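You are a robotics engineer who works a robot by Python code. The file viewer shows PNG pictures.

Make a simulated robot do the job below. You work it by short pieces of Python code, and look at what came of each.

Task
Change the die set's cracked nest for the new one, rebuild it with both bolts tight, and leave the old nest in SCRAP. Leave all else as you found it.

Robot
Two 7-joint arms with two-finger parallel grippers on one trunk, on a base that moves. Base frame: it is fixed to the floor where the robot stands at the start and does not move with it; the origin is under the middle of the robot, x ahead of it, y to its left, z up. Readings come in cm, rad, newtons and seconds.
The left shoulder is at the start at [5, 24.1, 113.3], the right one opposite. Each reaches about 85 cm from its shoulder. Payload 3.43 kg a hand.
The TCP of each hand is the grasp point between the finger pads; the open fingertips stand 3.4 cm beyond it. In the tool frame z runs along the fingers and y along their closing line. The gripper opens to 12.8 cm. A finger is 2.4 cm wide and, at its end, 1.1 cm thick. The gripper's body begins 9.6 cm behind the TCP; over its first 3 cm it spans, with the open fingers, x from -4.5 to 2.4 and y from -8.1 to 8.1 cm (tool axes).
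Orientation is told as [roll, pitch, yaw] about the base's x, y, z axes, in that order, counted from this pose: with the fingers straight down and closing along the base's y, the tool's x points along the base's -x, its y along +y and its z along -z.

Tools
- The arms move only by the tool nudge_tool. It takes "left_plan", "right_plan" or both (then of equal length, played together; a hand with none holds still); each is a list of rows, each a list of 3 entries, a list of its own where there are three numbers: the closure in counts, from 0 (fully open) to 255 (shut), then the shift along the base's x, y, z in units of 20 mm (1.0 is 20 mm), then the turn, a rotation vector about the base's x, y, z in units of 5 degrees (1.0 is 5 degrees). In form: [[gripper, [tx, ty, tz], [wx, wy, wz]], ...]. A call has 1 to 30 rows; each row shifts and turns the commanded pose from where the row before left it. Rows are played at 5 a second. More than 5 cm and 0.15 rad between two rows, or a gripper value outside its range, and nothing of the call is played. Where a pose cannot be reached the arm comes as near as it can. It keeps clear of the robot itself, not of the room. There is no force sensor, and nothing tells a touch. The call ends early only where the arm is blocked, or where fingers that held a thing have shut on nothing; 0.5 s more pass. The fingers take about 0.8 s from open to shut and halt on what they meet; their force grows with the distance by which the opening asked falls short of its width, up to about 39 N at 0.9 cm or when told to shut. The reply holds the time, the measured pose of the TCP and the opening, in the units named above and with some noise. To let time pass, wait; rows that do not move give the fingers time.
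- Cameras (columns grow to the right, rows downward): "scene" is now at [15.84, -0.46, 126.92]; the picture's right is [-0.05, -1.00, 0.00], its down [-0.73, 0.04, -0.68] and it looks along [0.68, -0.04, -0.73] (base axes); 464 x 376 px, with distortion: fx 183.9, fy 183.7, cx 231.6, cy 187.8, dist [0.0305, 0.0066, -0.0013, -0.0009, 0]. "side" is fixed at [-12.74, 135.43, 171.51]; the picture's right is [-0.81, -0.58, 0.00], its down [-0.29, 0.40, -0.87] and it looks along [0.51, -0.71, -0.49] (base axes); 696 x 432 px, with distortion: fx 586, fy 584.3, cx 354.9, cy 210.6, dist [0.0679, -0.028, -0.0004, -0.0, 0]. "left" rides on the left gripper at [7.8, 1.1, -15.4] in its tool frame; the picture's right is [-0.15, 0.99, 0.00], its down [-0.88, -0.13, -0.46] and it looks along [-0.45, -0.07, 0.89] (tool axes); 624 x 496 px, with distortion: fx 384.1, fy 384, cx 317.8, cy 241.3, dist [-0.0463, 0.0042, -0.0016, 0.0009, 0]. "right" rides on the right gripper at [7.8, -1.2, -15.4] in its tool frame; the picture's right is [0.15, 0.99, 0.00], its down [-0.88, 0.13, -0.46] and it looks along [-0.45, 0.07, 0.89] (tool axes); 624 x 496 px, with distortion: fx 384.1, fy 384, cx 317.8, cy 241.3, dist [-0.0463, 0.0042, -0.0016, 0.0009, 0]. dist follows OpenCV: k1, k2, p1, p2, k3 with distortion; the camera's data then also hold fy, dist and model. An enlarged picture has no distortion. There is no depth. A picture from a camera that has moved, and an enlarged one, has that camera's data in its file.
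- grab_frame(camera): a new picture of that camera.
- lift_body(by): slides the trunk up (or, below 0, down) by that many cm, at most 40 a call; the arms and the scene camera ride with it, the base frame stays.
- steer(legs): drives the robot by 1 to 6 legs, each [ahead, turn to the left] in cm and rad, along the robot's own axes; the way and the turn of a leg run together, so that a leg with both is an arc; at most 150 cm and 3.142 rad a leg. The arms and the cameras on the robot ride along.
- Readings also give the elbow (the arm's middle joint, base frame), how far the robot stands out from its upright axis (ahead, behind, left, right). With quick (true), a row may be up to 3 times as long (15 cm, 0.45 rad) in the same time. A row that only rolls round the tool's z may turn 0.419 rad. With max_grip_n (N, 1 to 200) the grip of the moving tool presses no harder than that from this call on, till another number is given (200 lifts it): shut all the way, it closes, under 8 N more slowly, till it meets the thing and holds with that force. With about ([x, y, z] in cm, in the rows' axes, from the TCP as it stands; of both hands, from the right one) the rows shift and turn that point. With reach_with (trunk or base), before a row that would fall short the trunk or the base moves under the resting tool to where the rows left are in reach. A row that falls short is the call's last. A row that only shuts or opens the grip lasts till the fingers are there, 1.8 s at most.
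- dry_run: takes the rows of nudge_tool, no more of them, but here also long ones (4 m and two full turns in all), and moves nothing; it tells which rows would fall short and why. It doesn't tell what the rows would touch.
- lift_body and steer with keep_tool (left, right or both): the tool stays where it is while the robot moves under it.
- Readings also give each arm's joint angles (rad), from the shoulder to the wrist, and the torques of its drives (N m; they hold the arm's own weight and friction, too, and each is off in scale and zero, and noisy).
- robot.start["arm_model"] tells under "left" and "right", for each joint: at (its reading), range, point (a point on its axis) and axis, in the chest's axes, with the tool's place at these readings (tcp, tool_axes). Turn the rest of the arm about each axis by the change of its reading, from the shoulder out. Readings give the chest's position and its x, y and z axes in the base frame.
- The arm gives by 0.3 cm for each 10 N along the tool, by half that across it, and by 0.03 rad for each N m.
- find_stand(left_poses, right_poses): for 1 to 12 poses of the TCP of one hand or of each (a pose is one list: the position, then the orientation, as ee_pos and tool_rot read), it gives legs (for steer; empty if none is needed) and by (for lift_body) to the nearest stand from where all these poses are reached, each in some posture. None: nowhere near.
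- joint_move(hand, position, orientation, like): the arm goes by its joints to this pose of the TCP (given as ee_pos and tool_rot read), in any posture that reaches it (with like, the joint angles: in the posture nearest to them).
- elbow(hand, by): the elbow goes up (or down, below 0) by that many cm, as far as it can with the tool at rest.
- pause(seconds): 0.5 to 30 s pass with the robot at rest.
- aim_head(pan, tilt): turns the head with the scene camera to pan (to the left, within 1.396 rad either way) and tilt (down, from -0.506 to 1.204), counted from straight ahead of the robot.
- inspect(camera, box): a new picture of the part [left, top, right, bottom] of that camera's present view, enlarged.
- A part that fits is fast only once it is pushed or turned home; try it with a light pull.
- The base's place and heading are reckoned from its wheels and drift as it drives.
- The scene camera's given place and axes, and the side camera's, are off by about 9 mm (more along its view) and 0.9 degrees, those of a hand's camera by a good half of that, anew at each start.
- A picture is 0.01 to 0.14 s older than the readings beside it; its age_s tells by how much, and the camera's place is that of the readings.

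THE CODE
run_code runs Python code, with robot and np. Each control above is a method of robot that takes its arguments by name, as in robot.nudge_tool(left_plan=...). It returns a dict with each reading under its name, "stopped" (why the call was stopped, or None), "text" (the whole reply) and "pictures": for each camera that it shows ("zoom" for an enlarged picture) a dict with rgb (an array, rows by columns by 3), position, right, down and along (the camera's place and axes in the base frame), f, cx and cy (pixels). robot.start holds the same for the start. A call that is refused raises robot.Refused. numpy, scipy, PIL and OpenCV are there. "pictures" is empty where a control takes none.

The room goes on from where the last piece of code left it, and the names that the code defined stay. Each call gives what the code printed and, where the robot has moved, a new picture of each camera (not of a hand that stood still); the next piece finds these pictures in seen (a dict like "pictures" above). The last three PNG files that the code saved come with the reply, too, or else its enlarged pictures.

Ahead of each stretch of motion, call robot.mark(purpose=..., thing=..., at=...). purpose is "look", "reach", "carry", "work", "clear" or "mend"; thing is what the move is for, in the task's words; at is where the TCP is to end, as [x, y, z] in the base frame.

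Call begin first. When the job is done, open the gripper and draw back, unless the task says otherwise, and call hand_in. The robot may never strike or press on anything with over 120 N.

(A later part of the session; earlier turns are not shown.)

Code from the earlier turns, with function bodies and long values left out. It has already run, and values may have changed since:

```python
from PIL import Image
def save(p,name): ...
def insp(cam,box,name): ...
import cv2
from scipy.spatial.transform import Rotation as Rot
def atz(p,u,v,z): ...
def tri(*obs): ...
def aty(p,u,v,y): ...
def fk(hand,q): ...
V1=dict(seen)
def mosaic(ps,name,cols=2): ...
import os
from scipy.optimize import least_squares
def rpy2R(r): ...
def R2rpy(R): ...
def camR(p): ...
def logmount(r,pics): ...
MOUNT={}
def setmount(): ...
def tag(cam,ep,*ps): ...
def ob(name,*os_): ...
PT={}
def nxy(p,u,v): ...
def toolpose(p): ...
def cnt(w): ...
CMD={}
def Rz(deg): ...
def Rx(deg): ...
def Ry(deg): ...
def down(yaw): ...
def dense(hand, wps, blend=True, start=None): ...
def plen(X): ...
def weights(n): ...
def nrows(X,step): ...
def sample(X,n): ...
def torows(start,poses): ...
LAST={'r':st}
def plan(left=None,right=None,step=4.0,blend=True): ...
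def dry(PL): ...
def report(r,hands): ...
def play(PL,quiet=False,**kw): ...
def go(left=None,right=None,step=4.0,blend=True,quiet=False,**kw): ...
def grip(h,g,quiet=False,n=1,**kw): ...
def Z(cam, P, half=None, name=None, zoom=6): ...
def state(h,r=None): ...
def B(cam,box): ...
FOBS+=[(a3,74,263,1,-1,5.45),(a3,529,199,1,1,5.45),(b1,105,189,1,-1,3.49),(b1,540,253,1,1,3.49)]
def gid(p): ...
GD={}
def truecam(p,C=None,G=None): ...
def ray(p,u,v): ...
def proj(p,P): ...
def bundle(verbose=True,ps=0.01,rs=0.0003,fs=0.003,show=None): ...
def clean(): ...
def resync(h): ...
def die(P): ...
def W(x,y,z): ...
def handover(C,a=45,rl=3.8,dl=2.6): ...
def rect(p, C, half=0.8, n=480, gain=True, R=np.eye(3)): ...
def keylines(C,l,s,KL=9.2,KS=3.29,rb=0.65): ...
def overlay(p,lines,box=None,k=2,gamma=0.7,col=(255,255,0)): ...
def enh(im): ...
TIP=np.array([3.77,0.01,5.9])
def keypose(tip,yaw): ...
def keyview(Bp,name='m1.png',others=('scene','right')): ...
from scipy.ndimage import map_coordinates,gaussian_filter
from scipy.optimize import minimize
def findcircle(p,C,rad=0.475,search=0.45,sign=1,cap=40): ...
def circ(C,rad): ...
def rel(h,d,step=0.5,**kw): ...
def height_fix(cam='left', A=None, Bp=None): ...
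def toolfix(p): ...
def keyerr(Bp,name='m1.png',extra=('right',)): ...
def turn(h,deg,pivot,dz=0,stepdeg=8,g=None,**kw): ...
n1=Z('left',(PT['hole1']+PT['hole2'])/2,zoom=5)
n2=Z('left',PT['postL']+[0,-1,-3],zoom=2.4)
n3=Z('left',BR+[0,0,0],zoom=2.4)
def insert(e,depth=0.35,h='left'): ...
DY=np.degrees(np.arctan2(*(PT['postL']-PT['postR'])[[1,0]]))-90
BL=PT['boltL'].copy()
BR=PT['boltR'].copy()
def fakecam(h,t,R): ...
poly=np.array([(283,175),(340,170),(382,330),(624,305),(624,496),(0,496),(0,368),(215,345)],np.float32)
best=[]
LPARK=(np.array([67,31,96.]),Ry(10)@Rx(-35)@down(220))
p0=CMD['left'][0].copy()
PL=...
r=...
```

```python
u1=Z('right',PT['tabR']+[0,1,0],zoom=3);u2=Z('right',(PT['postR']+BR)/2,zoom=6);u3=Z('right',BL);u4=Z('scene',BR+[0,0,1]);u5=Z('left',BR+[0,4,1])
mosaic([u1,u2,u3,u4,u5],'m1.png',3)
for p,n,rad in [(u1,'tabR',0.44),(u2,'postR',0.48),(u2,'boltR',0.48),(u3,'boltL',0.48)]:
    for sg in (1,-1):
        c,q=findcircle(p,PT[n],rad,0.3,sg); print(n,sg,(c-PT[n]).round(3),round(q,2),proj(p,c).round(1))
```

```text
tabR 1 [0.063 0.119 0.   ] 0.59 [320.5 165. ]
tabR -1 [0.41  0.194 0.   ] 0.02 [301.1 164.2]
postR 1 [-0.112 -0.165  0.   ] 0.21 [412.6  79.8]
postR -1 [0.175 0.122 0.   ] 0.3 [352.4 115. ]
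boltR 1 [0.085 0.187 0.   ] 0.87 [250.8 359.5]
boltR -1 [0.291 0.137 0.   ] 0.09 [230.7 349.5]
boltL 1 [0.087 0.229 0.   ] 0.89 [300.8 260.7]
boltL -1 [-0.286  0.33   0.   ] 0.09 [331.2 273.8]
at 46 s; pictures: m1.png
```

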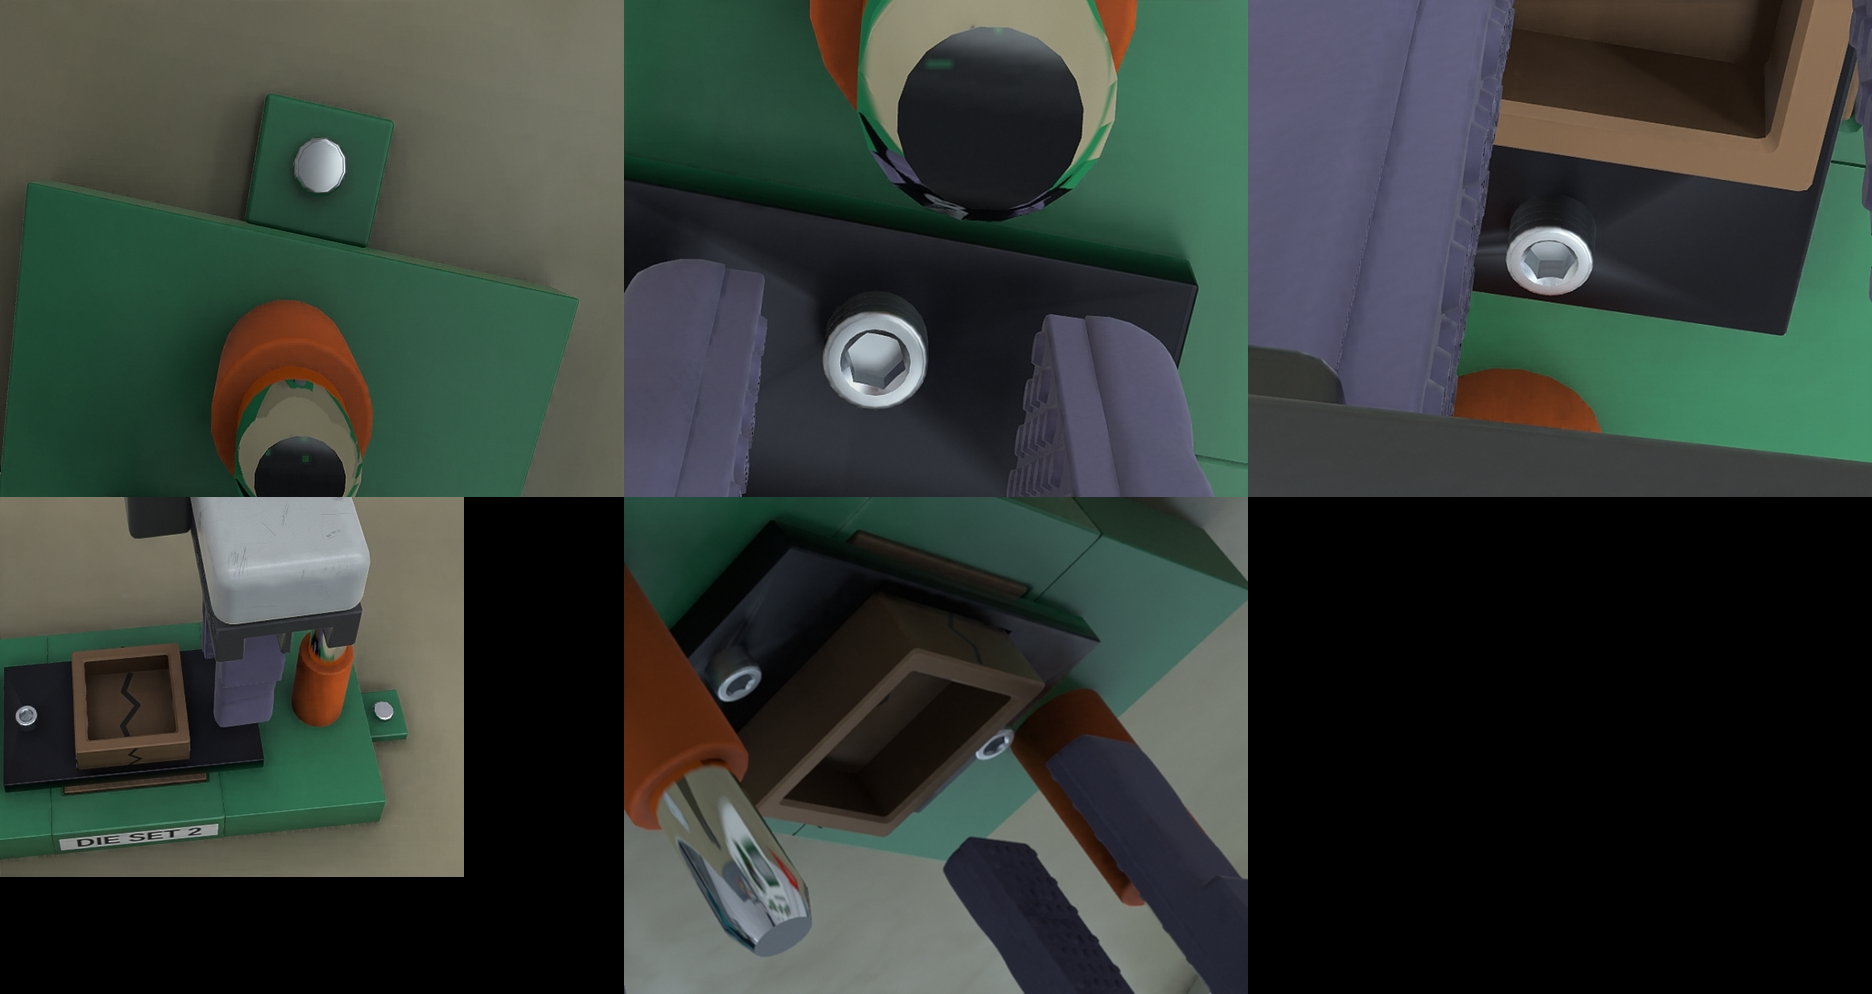

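```python
ob('tabR',(u1,320,165.5),(u4,384,213.5));ob('postR',(u2,366,118));ob('bBRt',(u1,26,183));ob('bFRt',(u1,579,298),(u4,385,304));ob('boltL',(u3,301.5,260.5),(u4,26,218),(u5,116,185))
ob('postL',(u5,159,438))
FOBS+=[(u2,141,273,1,-1,2.23),(u2,422,314,1,1,2.23)]
bundle(True,0.07,0.0015,0.001,show=['boltL','boltR','postL','postR','hole1','hole2','cFL','bFLt','bFLb','tabR','tabL'])
CEN=(PT['postL']+PT['postR'])/2; DY=np.degrees(np.arctan2(*(PT['postL']-PT['postR'])[[1,0]]))-90
BL=PT['boltL'].copy();BR=PT['boltR'].copy()
print(GD[gid(u2)])
t,R=toolfix(u2); c,q=findcircle(u2,BR+[0,0,0.05],0.48); print('tool',t,'head',c,'head-tool',c-t,'cmd',CMD['right'][0])
```

```text
rms 0.59 cost 86.1 negloglik 813.5
left [ 0.2848  0.6012  1.2599 -0.0068 -0.0046 -0.0036  0.0002] +- [0.0239 0.0273 0.0542 0.0012 0.0011 0.001  0.001 ]
right [ 0.2059  0.1928  0.5432  0.0083  0.002   0.0007 -0.0004] +- [0.0307 0.0341 0.0584 0.0016 0.0014 0.0012 0.001 ]
scene [ 0.4619 -0.1027 -1.2719 -0.0014 -0.0051 -0.0081 -0.0001] +- [0.0976 0.1167 0.1042 0.0022 0.0018 0.0013 0.001 ]
side [ 0.1257  0.3624 -0.6593 -0.0004  0.0047  0.0022 -0.    ] +- [0.3502 0.356  0.4373 0.0025 0.0025 0.0024 0.001 ]
odo [-0.2165  0.1593 -0.0024] +- [0.0893 0.1408 0.0023]
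fing [1.1808 3.4005 0.0855] +- [0.0082 0.0199 0.0126]
bFLb [54.58  11.005 78.154] [0.04 0.04 0.07]
bFLt [54.593 10.996 80.217] [0.03 0.04 0.07]
boltL [59.918  5.025 81.632] [0.03 0.03 0.07]
boltR [60.466 -4.346 81.632] [0.03 0.04 0.07]
cFL [56.935  5.954 81.014] [0.03 0.03 0.07]
hole1 [50.033 19.748 79.205] [0.04 0.05 0.07]
hole2 [49.793 23.734 79.21 ] [0.04 0.05 0.07]
postL [59.665  9.108 88.449] [0.03 0.03 0.06]
postR [60.699 -8.431 88.468] [0.03 0.03 0.06]
tabL [59.453 12.521 78.955] [0.04 0.04 0.07]
tabR [ 60.904 -11.829  78.924] [0.04 0.04 0.08]
  out bFRt ('right', np.float64(26.43), np.float64(-15.98), np.float64(115.25)) [ 2.5 -0.9]
fing res [-0.2  0.1  0.2  0.2 -0.2 -0.3 -0.1  1.  -0.1  0.6  0.1 -1.2  0.2  0.2 -0.  -0.1 -1.3 -0.4  0.5 -0.9  0.6  0.8 -1.  -0.3 -0.4  0.3  0.  -0.1]
[-0.0767 -0.0863 -0.0601 -0.001   0.0004 -0.0001]
tool [60.3695 -4.393  86.718 ] head [60.4703 -4.3533 81.6825] head-tool [ 0.1008  0.0396 -5.0355] cmd [60.4587 -4.3795 86.6   ]
at 46 s; pictures: none, as the robot has not moved
```

```python
robot.mark(purpose='reach',thing='right bolt',at=[BR[0],BR[1],84.68])
r=go(right=[(CMD['right'][0]+[0.1,0.04,-2.04],None,cnt(1.6))],step=1.0)
def headview(zhead,Bp,name='m1.png',others=('scene',),h='right',rad=0.48):
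    # bolt head in the hand camera: free radius fit gives its depth
    p=Z(h,[Bp[0],Bp[1],zhead]); t,R=toolfix(p); o,_=truecam(p)
    c,q=findcircle(p,[Bp[0],Bp[1],zhead],rad,0.35)
    u,v=proj(p,c).astype(int)
    ims=[overlay(p,[circ(c,rad)],[max(u-200,0),max(v-170,0),u+200,v+130],1.6,0.7)]
    for cam in others:
        z=Z(cam,c); u,v=proj(z,c).astype(int); w=120 if cam!='scene' else 80
        ims.append(overlay(z,[],[max(u-w,0),max(v-w,0),u+w,v+w],240/w,0.7))
    mosaic(ims,name,3); LAST['p']=p
    ct=R.T@(c-t); ot=R.T@(o-t)
    print('head',c.round(3),'q %.2f'%q,'in tool',ct.round(3),'| at tool z 3.0:',(ot+(ct-ot)*(3.0-ot[2])/(ct[2]-ot[2])).round(3))
    return c-t
def locate(h,feats,verbose=True):
    # feats: (world point, radius, sign); corrects the camera's pose for this stop
    ob_=[]
    for P_,rad,sg in feats:
        p=Z(h,P_); GD.pop(gid(p),None); uv=proj(p,P_)
        if not(40<uv[0]<584 and 40<uv[1]<456): continue
        c,q=max((findcircle(p,P_,rad,0.35,s_) for s_ in ((1,-1) if sg==0 else (sg,))),key=lambda a:a[1])
        if q>0.25: ob_.append((p,np.array(P_),proj(p,c),q))
    return pnp(ob_,verbose)
def pnp(ob_,verbose=True):
    g=gid(ob_[0][0])
    def res(x):
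        GD[g]=x
        return np.concatenate([(proj(o[0],o[1])-o[2])/1.2 for o in ob_]+[x[:3]/0.12,x[3:]/0.002])
    s=least_squares(res,np.zeros(6),x_scale=[.1]*3+[.002]*3,loss='soft_l1'); rr=res(s.x)
    if verbose: print('fix',s.x.round(3),'q',[round(o[3],2) for o in ob_ if len(o)>3],'res',(rr[:-6]*1.2).round(1))
    return toolfix(ob_[0][0])
F=lambda n:(PT[n],)+dict(tabR=(0.44,1),tabL=(0.44,1),postR=(0.55,0),postL=(0.55,0),boltL=(0.48,1),boltR=(0.48,1),hole1=(0.36,-1),hole2=(0.36,-1))[n]
t,R=locate('right',[F('tabR'),F('postR'),F('boltL')]);print(t)
e=headview(81.68,BR,others=('scene','left'))
```

```text
right pos [60.5  -4.24 84.68] rpy [-0.05  0.21 95.88] | off [-0.06  0.1   0.12] [-0.2  -0.07 -0.12] | open 1.83 
   q [1.531, 0.377, -1.689, 1.824, -1.641, 1.456, 2.922] tau [13.78, 0.37, 5.01, 0.38, -0.08, -0.07, 0.05]
   t 47.2 chest [20.5, 0.08, 113.47]
fix [ 0.056 -0.09   0.008  0.     0.004  0.   ] q [np.float64(0.65), np.float64(0.5), np.float64(0.9)] res [ 0.5  0.1 -0.4 -0.2  0.2  0.2]
[60.4947 -4.329  84.6973]
head [60.455 -4.355 81.68 ] q 0.79 in tool [0.012 0.034 3.017] | at tool z 3.0: [0.02  0.033 3.   ]
at 47 s; pictures: scene, right, side, m1.png
```

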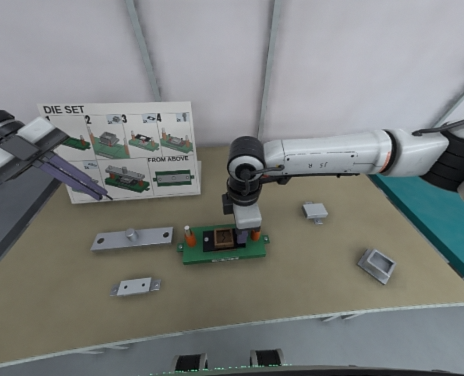

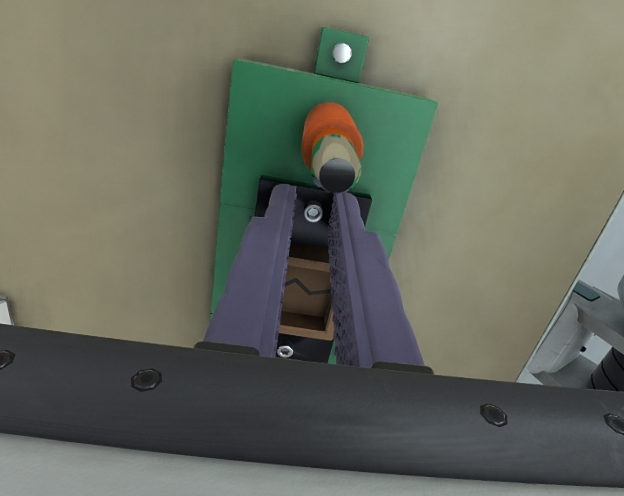

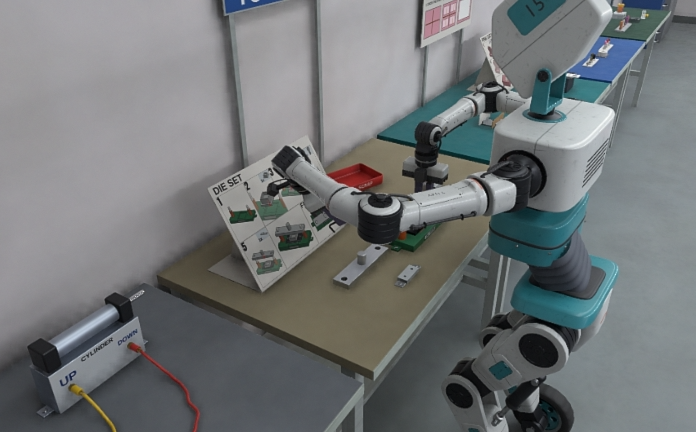

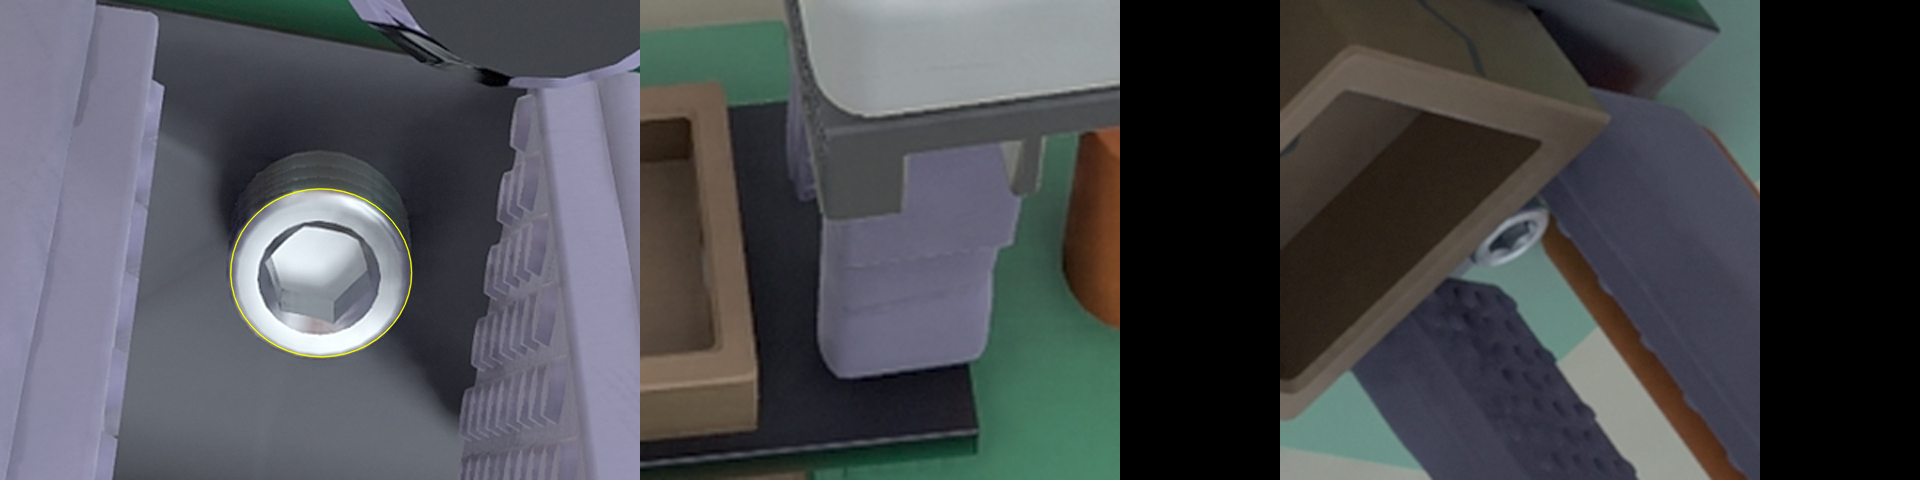

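```python
def rollposes(start,deg,g,stepdeg=23.5):
    p,R,_=start; n=1
    w=lambda n: np.array([0.55]+[1]*(n-2)+[0.55]) if n>2 else np.ones(n)
    while abs(deg)/w(n).sum()>stepdeg: n+=1
    return [(p,Rz(deg*s)@R,g) for s in np.cumsum(w(n))/w(n).sum()]
robot.mark(purpose='work',thing='unscrew the right bolt',at=[BR[0],BR[1],84.7])
r=grip('right',255)
r=play({'right':rollposes(CMD['right'],54,255,12)})
e=headview(81.69,BR,others=('scene','left'))
```

```text
right pos [60.46 -4.25 84.67] rpy [ 0.    0.21 95.89] | off [-0.1   0.08  0.11] [-0.21 -0.02 -0.11] | open 0.83 
   q [1.531, 0.377, -1.689, 1.824, -1.639, 1.456, 2.922] tau [14.29, 0.09, 5.08, 0.23, -0.44, -0.23, 0.06]
   t 48.0 chest [20.49, 0.07, 113.47]
right pos [60.63 -4.27 84.89] rpy [ -0.15   0.08 150.07] | off [0.07 0.07 0.33] [ 0.09 -0.14  0.07] | open 0.83 
   q [1.559, 0.377, -1.716, 1.826, -1.62, 1.429, 1.977] tau [13.61, 0.67, 4.86, -0.7, -0.82, -0.36, -0.03]
   t 49.9 chest [20.58, 0.03, 113.23]
head [60.582 -4.203 81.69 ] q 0.57 in tool [-0.082 -0.026  3.196] | at tool z 3.0: [-0.001 -0.035  3.   ]
at 50 s; pictures: scene, right, side, m1.png
```

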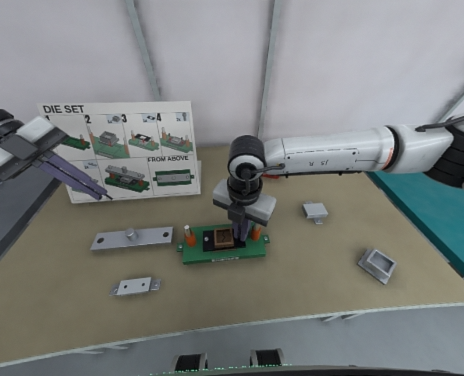

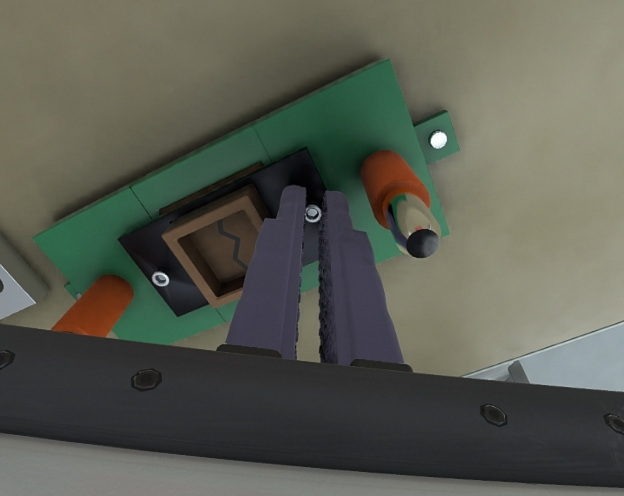

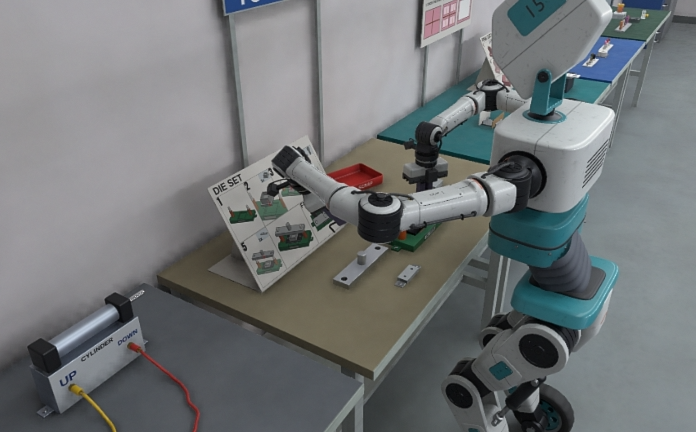

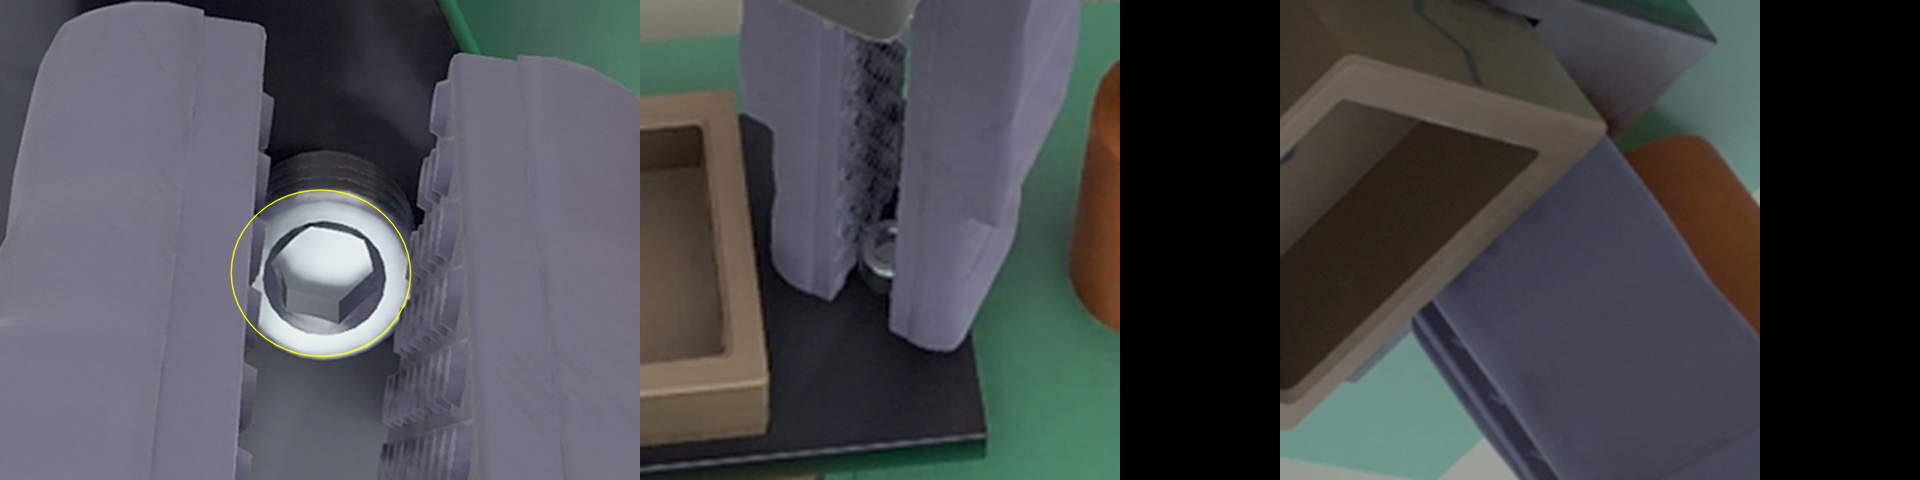

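```python
r=play({'right':rollposes(CMD['right'],278,255)})
e=headview(81.77,BR,others=('scene','left'))
```

```text
right pos [60.5  -4.04 84.72] rpy [ 0.17 -0.05 68.28] | off [-0.06  0.3   0.16] [0.11 0.14 0.28] | open 0.76 
   q [1.607, 0.368, -1.765, 1.822, -1.578, 1.388, -2.882] tau [13.33, 0.69, 4.11, -0.8, -1.02, 0.33, 0.02]
   t 52.8 chest [20.6, 0.16, 113.1]
head [60.449 -4.183 81.77 ] q 0.42 in tool [ 0.158 -0.013  2.95 ] | at tool z 3.0: [ 0.138 -0.01   3.   ]
at 53 s; pictures: scene, right, side, m1.png
```

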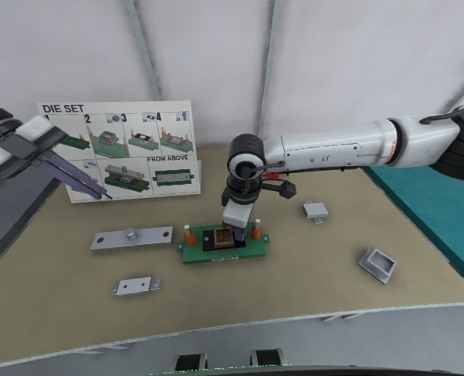

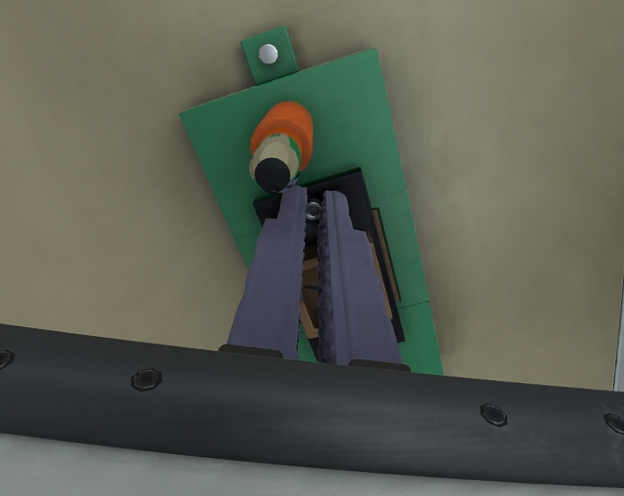

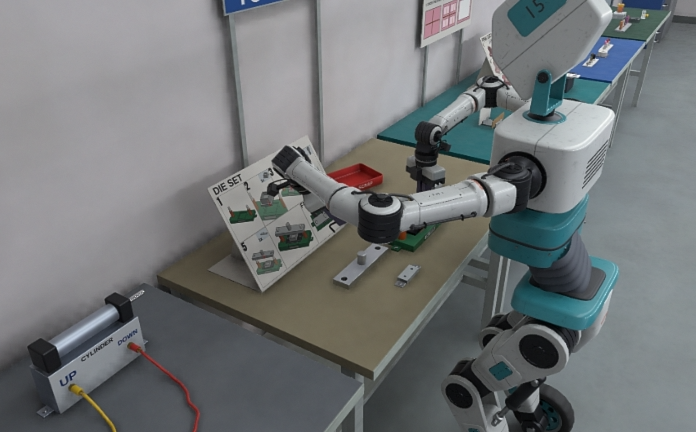

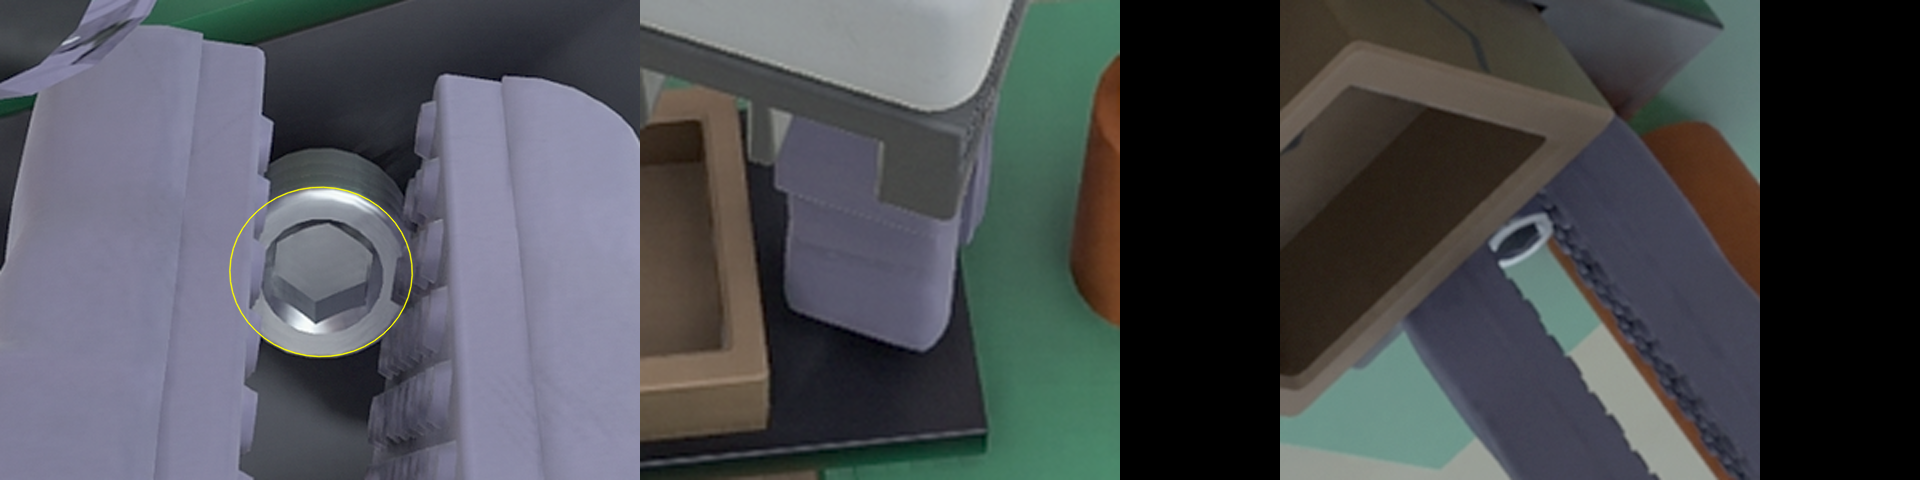

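```python
def headz(cam,Bp,z0,ref,span=0.25):
    # height of a bolt head seen by a resting camera, against a fixed circle in the same picture
    p=Z(cam,(np.array([Bp[0],Bp[1],z0])+ref[0])/2); GD.pop(gid(p),None)
    c,q=max((findcircle(p,ref[0],ref[1],0.5,s_) for s_ in ((1,-1) if ref[2]==0 else (ref[2],))),key=lambda a:a[1])
    GD[gid(p)]=np.concatenate([ref[0]-c,np.zeros(3)])
    c2_,q2=findcircle(p,[Bp[0],Bp[1],z0],0.48,0.4); o,_=truecam(p); d=c2_-o
    s=((np.array(Bp[:2])-o[:2])@d[:2])/(d[:2]@d[:2]); X=o+s*d
    return X[2],float(np.linalg.norm(X[:2]-Bp[:2])),round(q,2),round(q2,2)
def rewind(deg,dz,lift=1.8,op=1.7,dxy=(0,0)):
    p,R,_=CMD['right'];g=cnt(op);up=p+[0,0,lift]
    P_=[(p,R,g),(p+[0,0,lift*0.6],R,g),(up,R,g)]
    P_+=rollposes(P_[-1],deg,g); R1=P_[-1][1]; end=p+[dxy[0],dxy[1],dz]
    P_+=[(end+[0,0,(lift-dz)*0.35],R1,g),(end,R1,g)]
    return play({'right':P_},quiet=True)
r=rewind(-332,0.0)
ZH=81.77
t,R=locate('right',[F('tabR'),F('postR'),F('boltL')]);print(t,t-CMD['right'][0])
print(headz('left',BR,ZH,F('boltL')),headz('scene',BR,ZH,F('boltL')))
e=headview(ZH,BR,others=('scene','left'))
```

```text
fix [-0.017 -0.114 -0.063  0.002  0.002  0.001] q [np.float64(0.66), np.float64(0.55), np.float64(0.67)] res [ 0.2  0.3 -0.2 -0.4  0.2  0.3]
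[60.5669 -4.3361 84.5457] [ 0.0082  0.0033 -0.0143]
(np.float64(81.72924024308784), 0.008484411280982115, np.float64(0.58), np.float64(0.28)) (np.float64(81.35553777452988), 0.12459595660088309, np.float64(0.6), np.float64(0.03))
head [60.458 -4.351 81.77 ] q 0.71 in tool [-0.002  0.123  2.775] | at tool z 3.0: [-0.095  0.135  3.   ]
at 58 s; pictures: scene, right, side, m1.png
```

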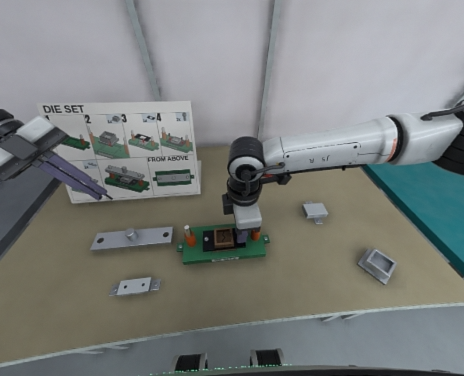

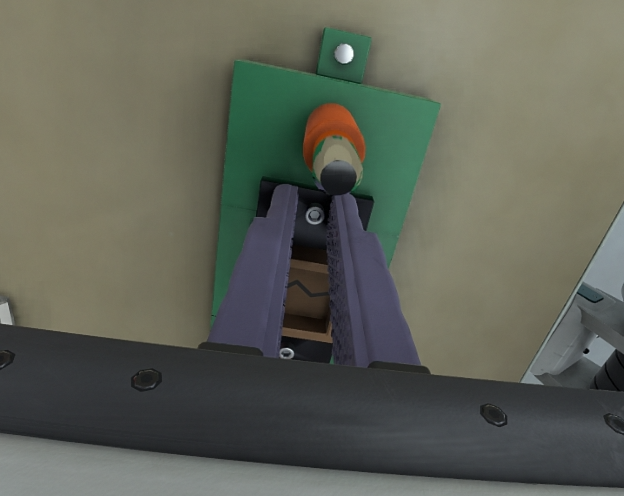

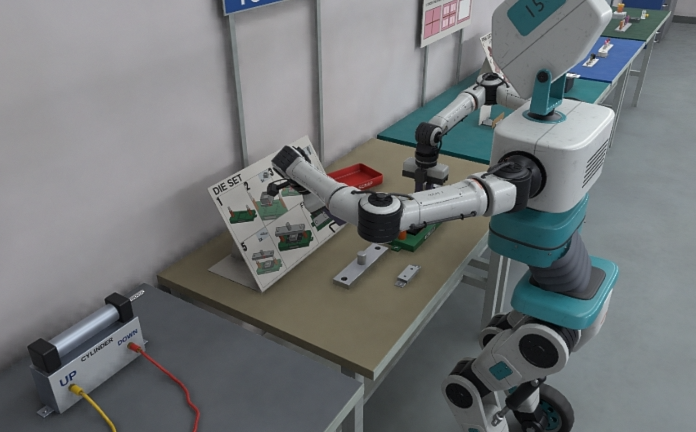

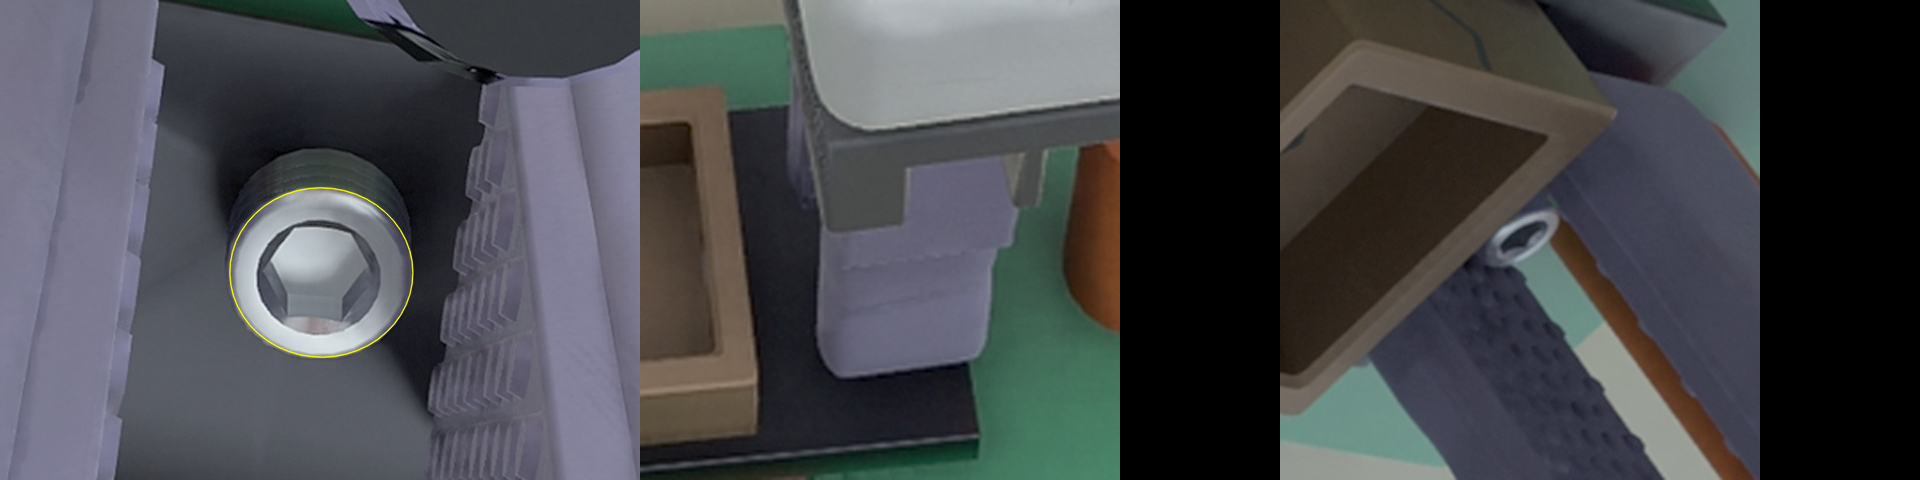

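```python
def findring(p,C,search=0.4):
    # bright ring of a bolt head's top face
    g=gaussian_filter(p['rgb'][...,[0,2]].astype(float).mean(-1),0.8)
    a=np.linspace(0,2*np.pi,72,endpoint=False);U=np.stack([np.cos(a),np.sin(a),0*a],1)
    def sc_(d):
        c=np.array(C)+[d[0],d[1],0]
        v_=[map_coordinates(g,proj(p,c+U*r_).T[::-1],order=1) for r_ in (0.295,0.36,0.45,0.52)]
        return -np.mean(np.tanh((v_[1]-v_[0])/80)+np.tanh((v_[2]-v_[3])/80))/2
    gr=np.arange(-search,search+1e-6,0.04)
    best=min(((sc_((x,y)),x,y) for x in gr for y in gr))
    s=minimize(sc_,best[1:],method='Nelder-Mead',options=dict(xatol=1e-3,initial_simplex=np.array(best[1:])+np.array([[0,0],[.02,0],[0,.02]])))
    return np.array(C)+[s.x[0],s.x[1],0],-s.fun
def headz(cam,Bp,z0,ref,p=None):
    p=p or Z(cam,(np.array([Bp[0],Bp[1],z0])+ref)/2); GD.pop(gid(p),None)
    c,q=findring(p,ref,0.6)
    GD[gid(p)]=np.concatenate([ref-c,np.zeros(3)])
    c2_,q2=findring(p,[Bp[0],Bp[1],z0],0.4); o,_=truecam(p); d=c2_-o
    s=((np.array(Bp[:2])-o[:2])@d[:2])/(d[:2]@d[:2]); X=o+s*d
    return np.array([X[2],np.linalg.norm(X[:2]-Bp[:2]),q,q2]).round(3)
BLn=BL+[0,0,0.02]
print(headz('left',BR,81.68,BLn,u5),headz('left',BR,81.77,BLn))
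def stroke(e,deg,zt=2.85):
    p,R,g=CMD['right']; p1=p+[e[0],e[1],e[2]+zt]
    P_=[(p1,R,g),(p1,R,255)]; P_+=rollposes(P_[-1],deg,255)
    r=play({'right':P_},quiet=True); print('stroke: open',r['right_opening'],'q7',r['right_joint angles'][6],'tau',r['right_joint torques'],'chest',r['chest position'],'elbow',r['right_elbow']); return r
ims=[]
for k in range(2):
    r=stroke(e,332); ZH+=0.088
    headview(ZH,BR,'t.png',others=()); ims.append(np.array(Image.open('t.png'))[:,:640])
    r=rewind(-332,0.09)
    t,R=locate('right',[F('tabR'),F('postR'),F('boltL')])
    hz=headz('left',BR,ZH,BLn); print('height',hz)
    e=headview(ZH,BR,'t.png',others=('left',)); im=np.array(Image.open('t.png')); ims+=[im[:,:640],im[:,640:1280]]
os.remove('t.png'); mosaic(ims,'m1.png',3)
```

```text
[81.664  0.007  0.455  0.33 ] [81.747  0.005  0.476  0.311]
stroke: open 0.87 q7 -2.873 tau [13.73, -0.13, 3.22, -0.47, 0.01, 1.09, 0.03] chest [20.62, 0.06, 113.25] elbow [55.23, -33.28, 115.06]
head [60.415 -4.226 81.858] q 0.52 in tool [-0.022 -0.025  2.87 ] | at tool z 3.0: [-0.076 -0.019  3.   ]
fix [ 0.06  -0.004 -0.03   0.001  0.003  0.002] q [np.float64(0.69), np.float64(0.53), np.float64(0.64)] res [ 0.3  0.1 -0.4 -0.2  0.5  0.2]
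height [81.843  0.001  0.428  0.329]
head [60.459 -4.353 81.858] q 0.72 in tool [ 0.006 -0.01   2.914] | at tool z 3.0: [-0.029 -0.005  3.   ]
stroke: open 0.81 q7 -2.883 tau [14.7, 1.61, 4.56, -0.67, -0.77, 1.07, 0.03] chest [20.48, 0.16, 113.11] elbow [55.05, -32.91, 115.39]
head [60.458 -4.329 81.946] q 0.47 in tool [-0.041 -0.022  2.912] | at tool z 3.0: [-0.077 -0.018  3.   ]
fix [-0.003 -0.161  0.003 -0.001  0.003 -0.   ] q [np.float64(0.66), np.float64(0.56), np.float64(0.88)] res [ 0.5  0.  -0.3 -0.1  0.1  0.1]
height [81.927  0.005  0.464  0.312]
head [60.452 -4.352 81.946] q 0.72 in tool [-0.054  0.179  2.793] | at tool z 3.0: [-0.141  0.191  3.   ]
at 77 s; pictures: scene, side, m1.png
```

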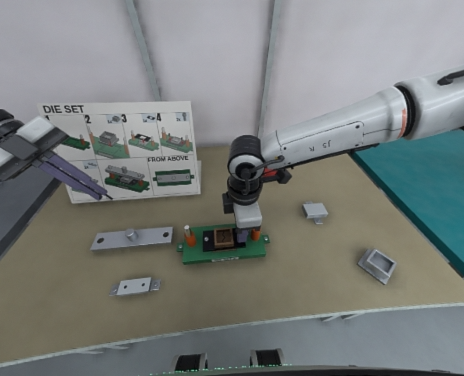

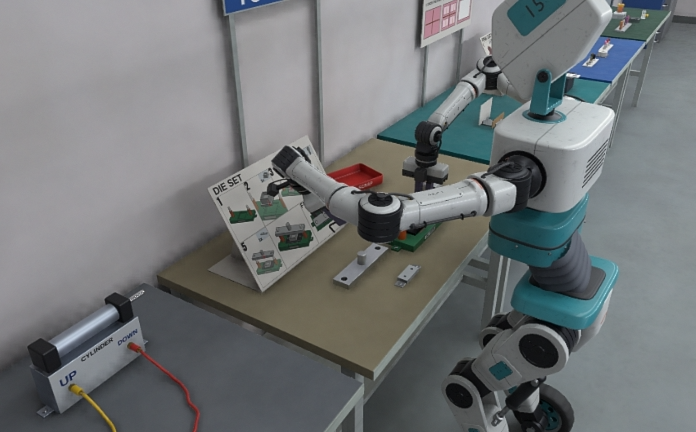

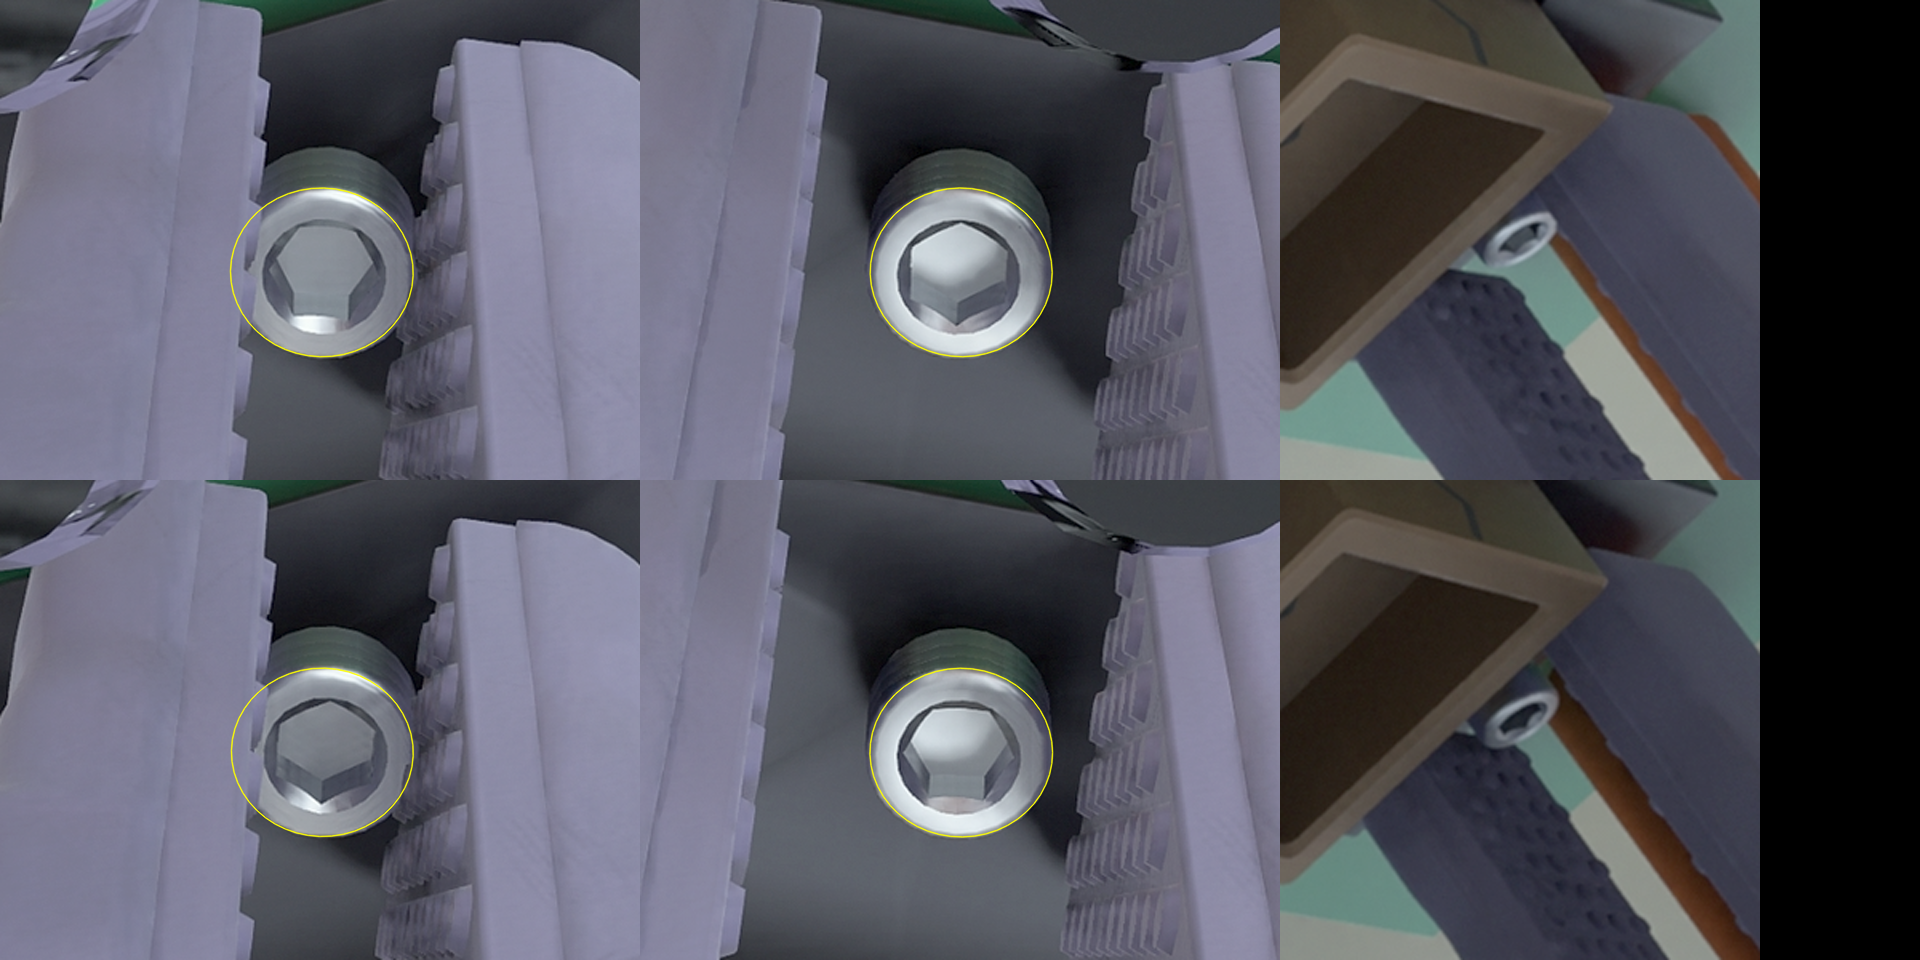

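```python
def stroke(e,deg,zt=2.85,pull=0.0,stepdeg=23.5):
    p,R,g=CMD['right']; p1=p+[e[0],e[1],e[2]+zt]
    P_=[(p1,R,g),(p1,R,255)]
    if pull:
        a=7*np.sign(deg); P_.append((p1+[0,0,pull],Rz(a)@R,255)); deg-=a
    P_+=rollposes(P_[-1],deg,255,stepdeg)
    r=play({'right':P_},quiet=True); print('stroke: open',r['right_opening'],'q7',r['right_joint angles'][6],'tau',r['right_joint torques'],'chest',r['chest position'],'elbow',r['right_elbow']); return r
def cut(n):
    im=np.array(Image.open('t.png')); os.remove('t.png'); return [cv2.resize(im[:,640*i:640*i+640],None,fx=.7,fy=.7,interpolation=cv2.INTER_AREA) for i in range(n)]
ZH=81.93
r=stroke(e,332,pull=0.25); ZH+=0.09
print(ZH,headz('left',BR,ZH,BLn))
t,R=locate('right',[F('tabR'),F('postR')]);print(t-CMD['right'][0])
e=headview(ZH,BR,others=('left',))
```

```text
stroke: open 0.87 q7 -2.864 tau [12.88, -0.38, 4.7, 0.55, 0.76, -0.12, 0.05] chest [20.54, 0.06, 113.18] elbow [55.31, -32.79, 116.48]
82.02000000000001 [82.139  0.031  0.422  0.434]
fix [-0.04  -0.102 -0.026  0.     0.002 -0.   ] q [np.float64(0.62), np.float64(0.63)] res [ 0.4 -0.  -0.2 -0. ]
[ 0.0776 -0.0391  0.0644]
head [60.431 -4.279 82.02 ] q 0.51 in tool [-0.093 -0.014  3.102] | at tool z 3.0: [-0.051 -0.018  3.   ]
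at 81 s; pictures: scene, right, side, m1.png
```

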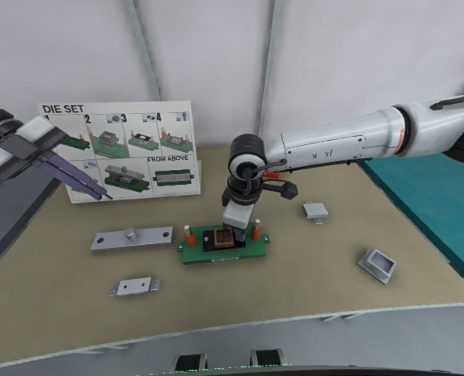

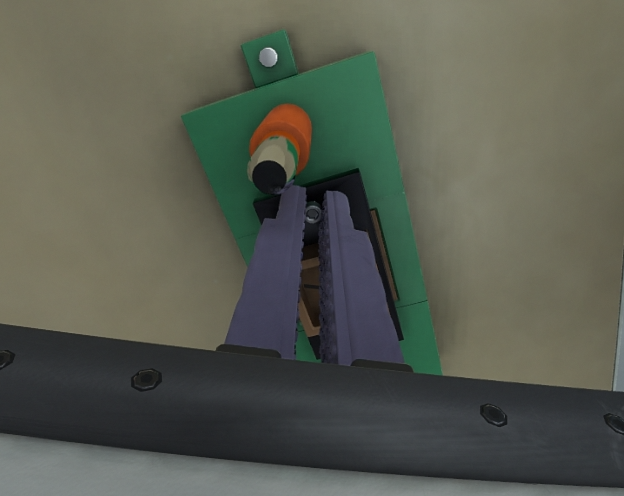

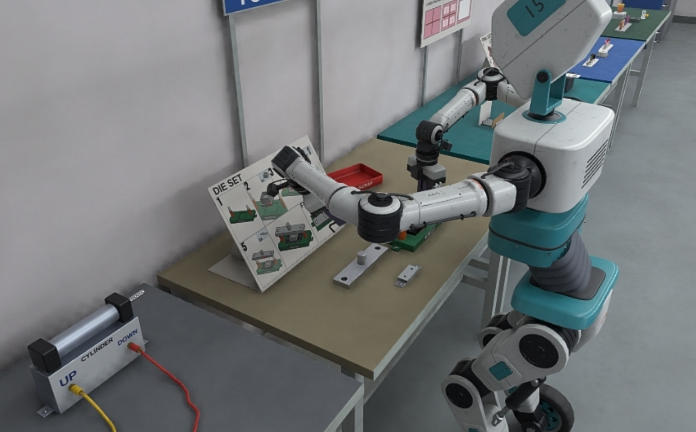

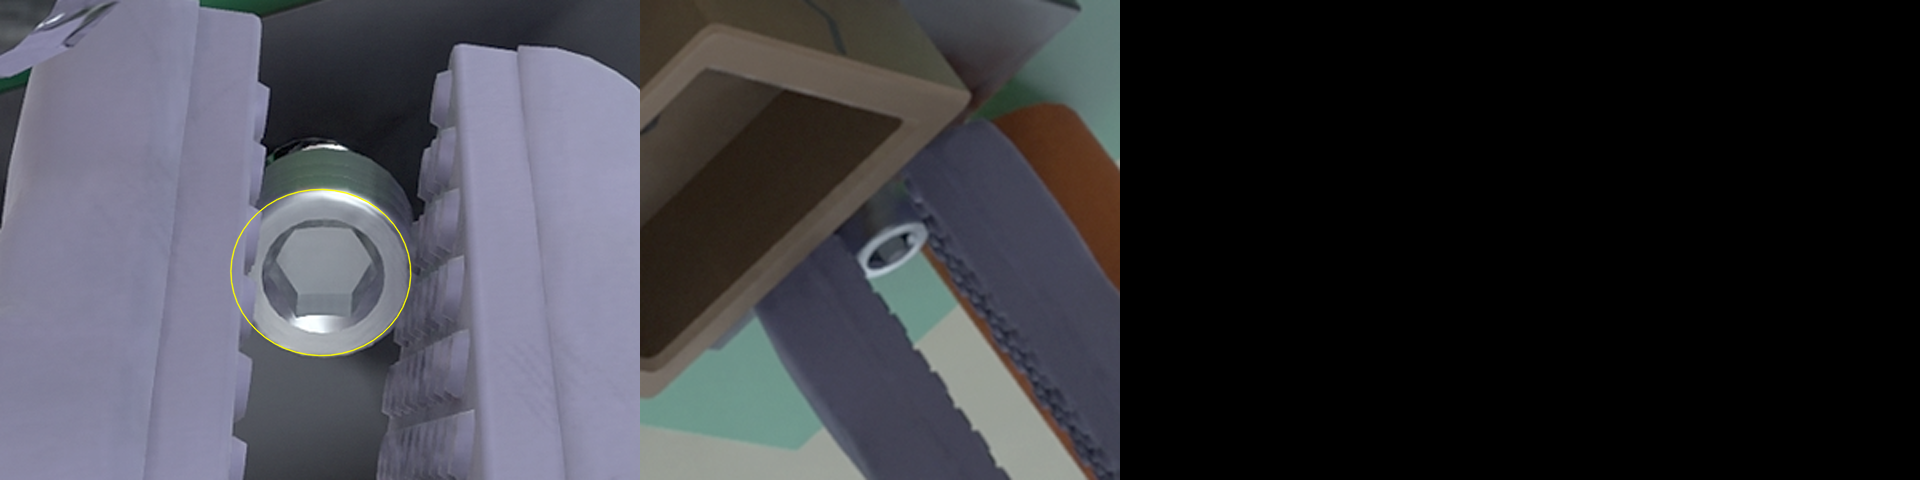

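```python
H1=PT['hole1'].copy();H2=PT['hole2'].copy()
robot.mark(purpose='carry',thing='right bolt to the bolt block',at=(H2+[0,0,3.6]).tolist())
r=rel('right',[0,0,2.6],step=0.8)
t,R=state('right'); hb=t+R@np.array([0,0,2.87])
mosaic([Z('right',hb),Z('left',hb-[0,0,1]),Z('scene',hb-[0,0,1])],'m1.png',3)
```

```text
right pos [60.48 -4.27 87.77] rpy [-0.18 -0.25 67.86] | off [0.19 0.07 0.11] [ 0.17 -0.26 -0.14] | open 0.87 
   q [1.738, 0.365, -1.817, 1.848, -1.473, 1.347, -2.871] tau [14.32, 0.25, 4.7, -0.56, 0.06, 0.13, 0.04]
   t 82.5 chest [20.52, 0.07, 113.19]
at 83 s; pictures: scene, right, side, m1.png
```

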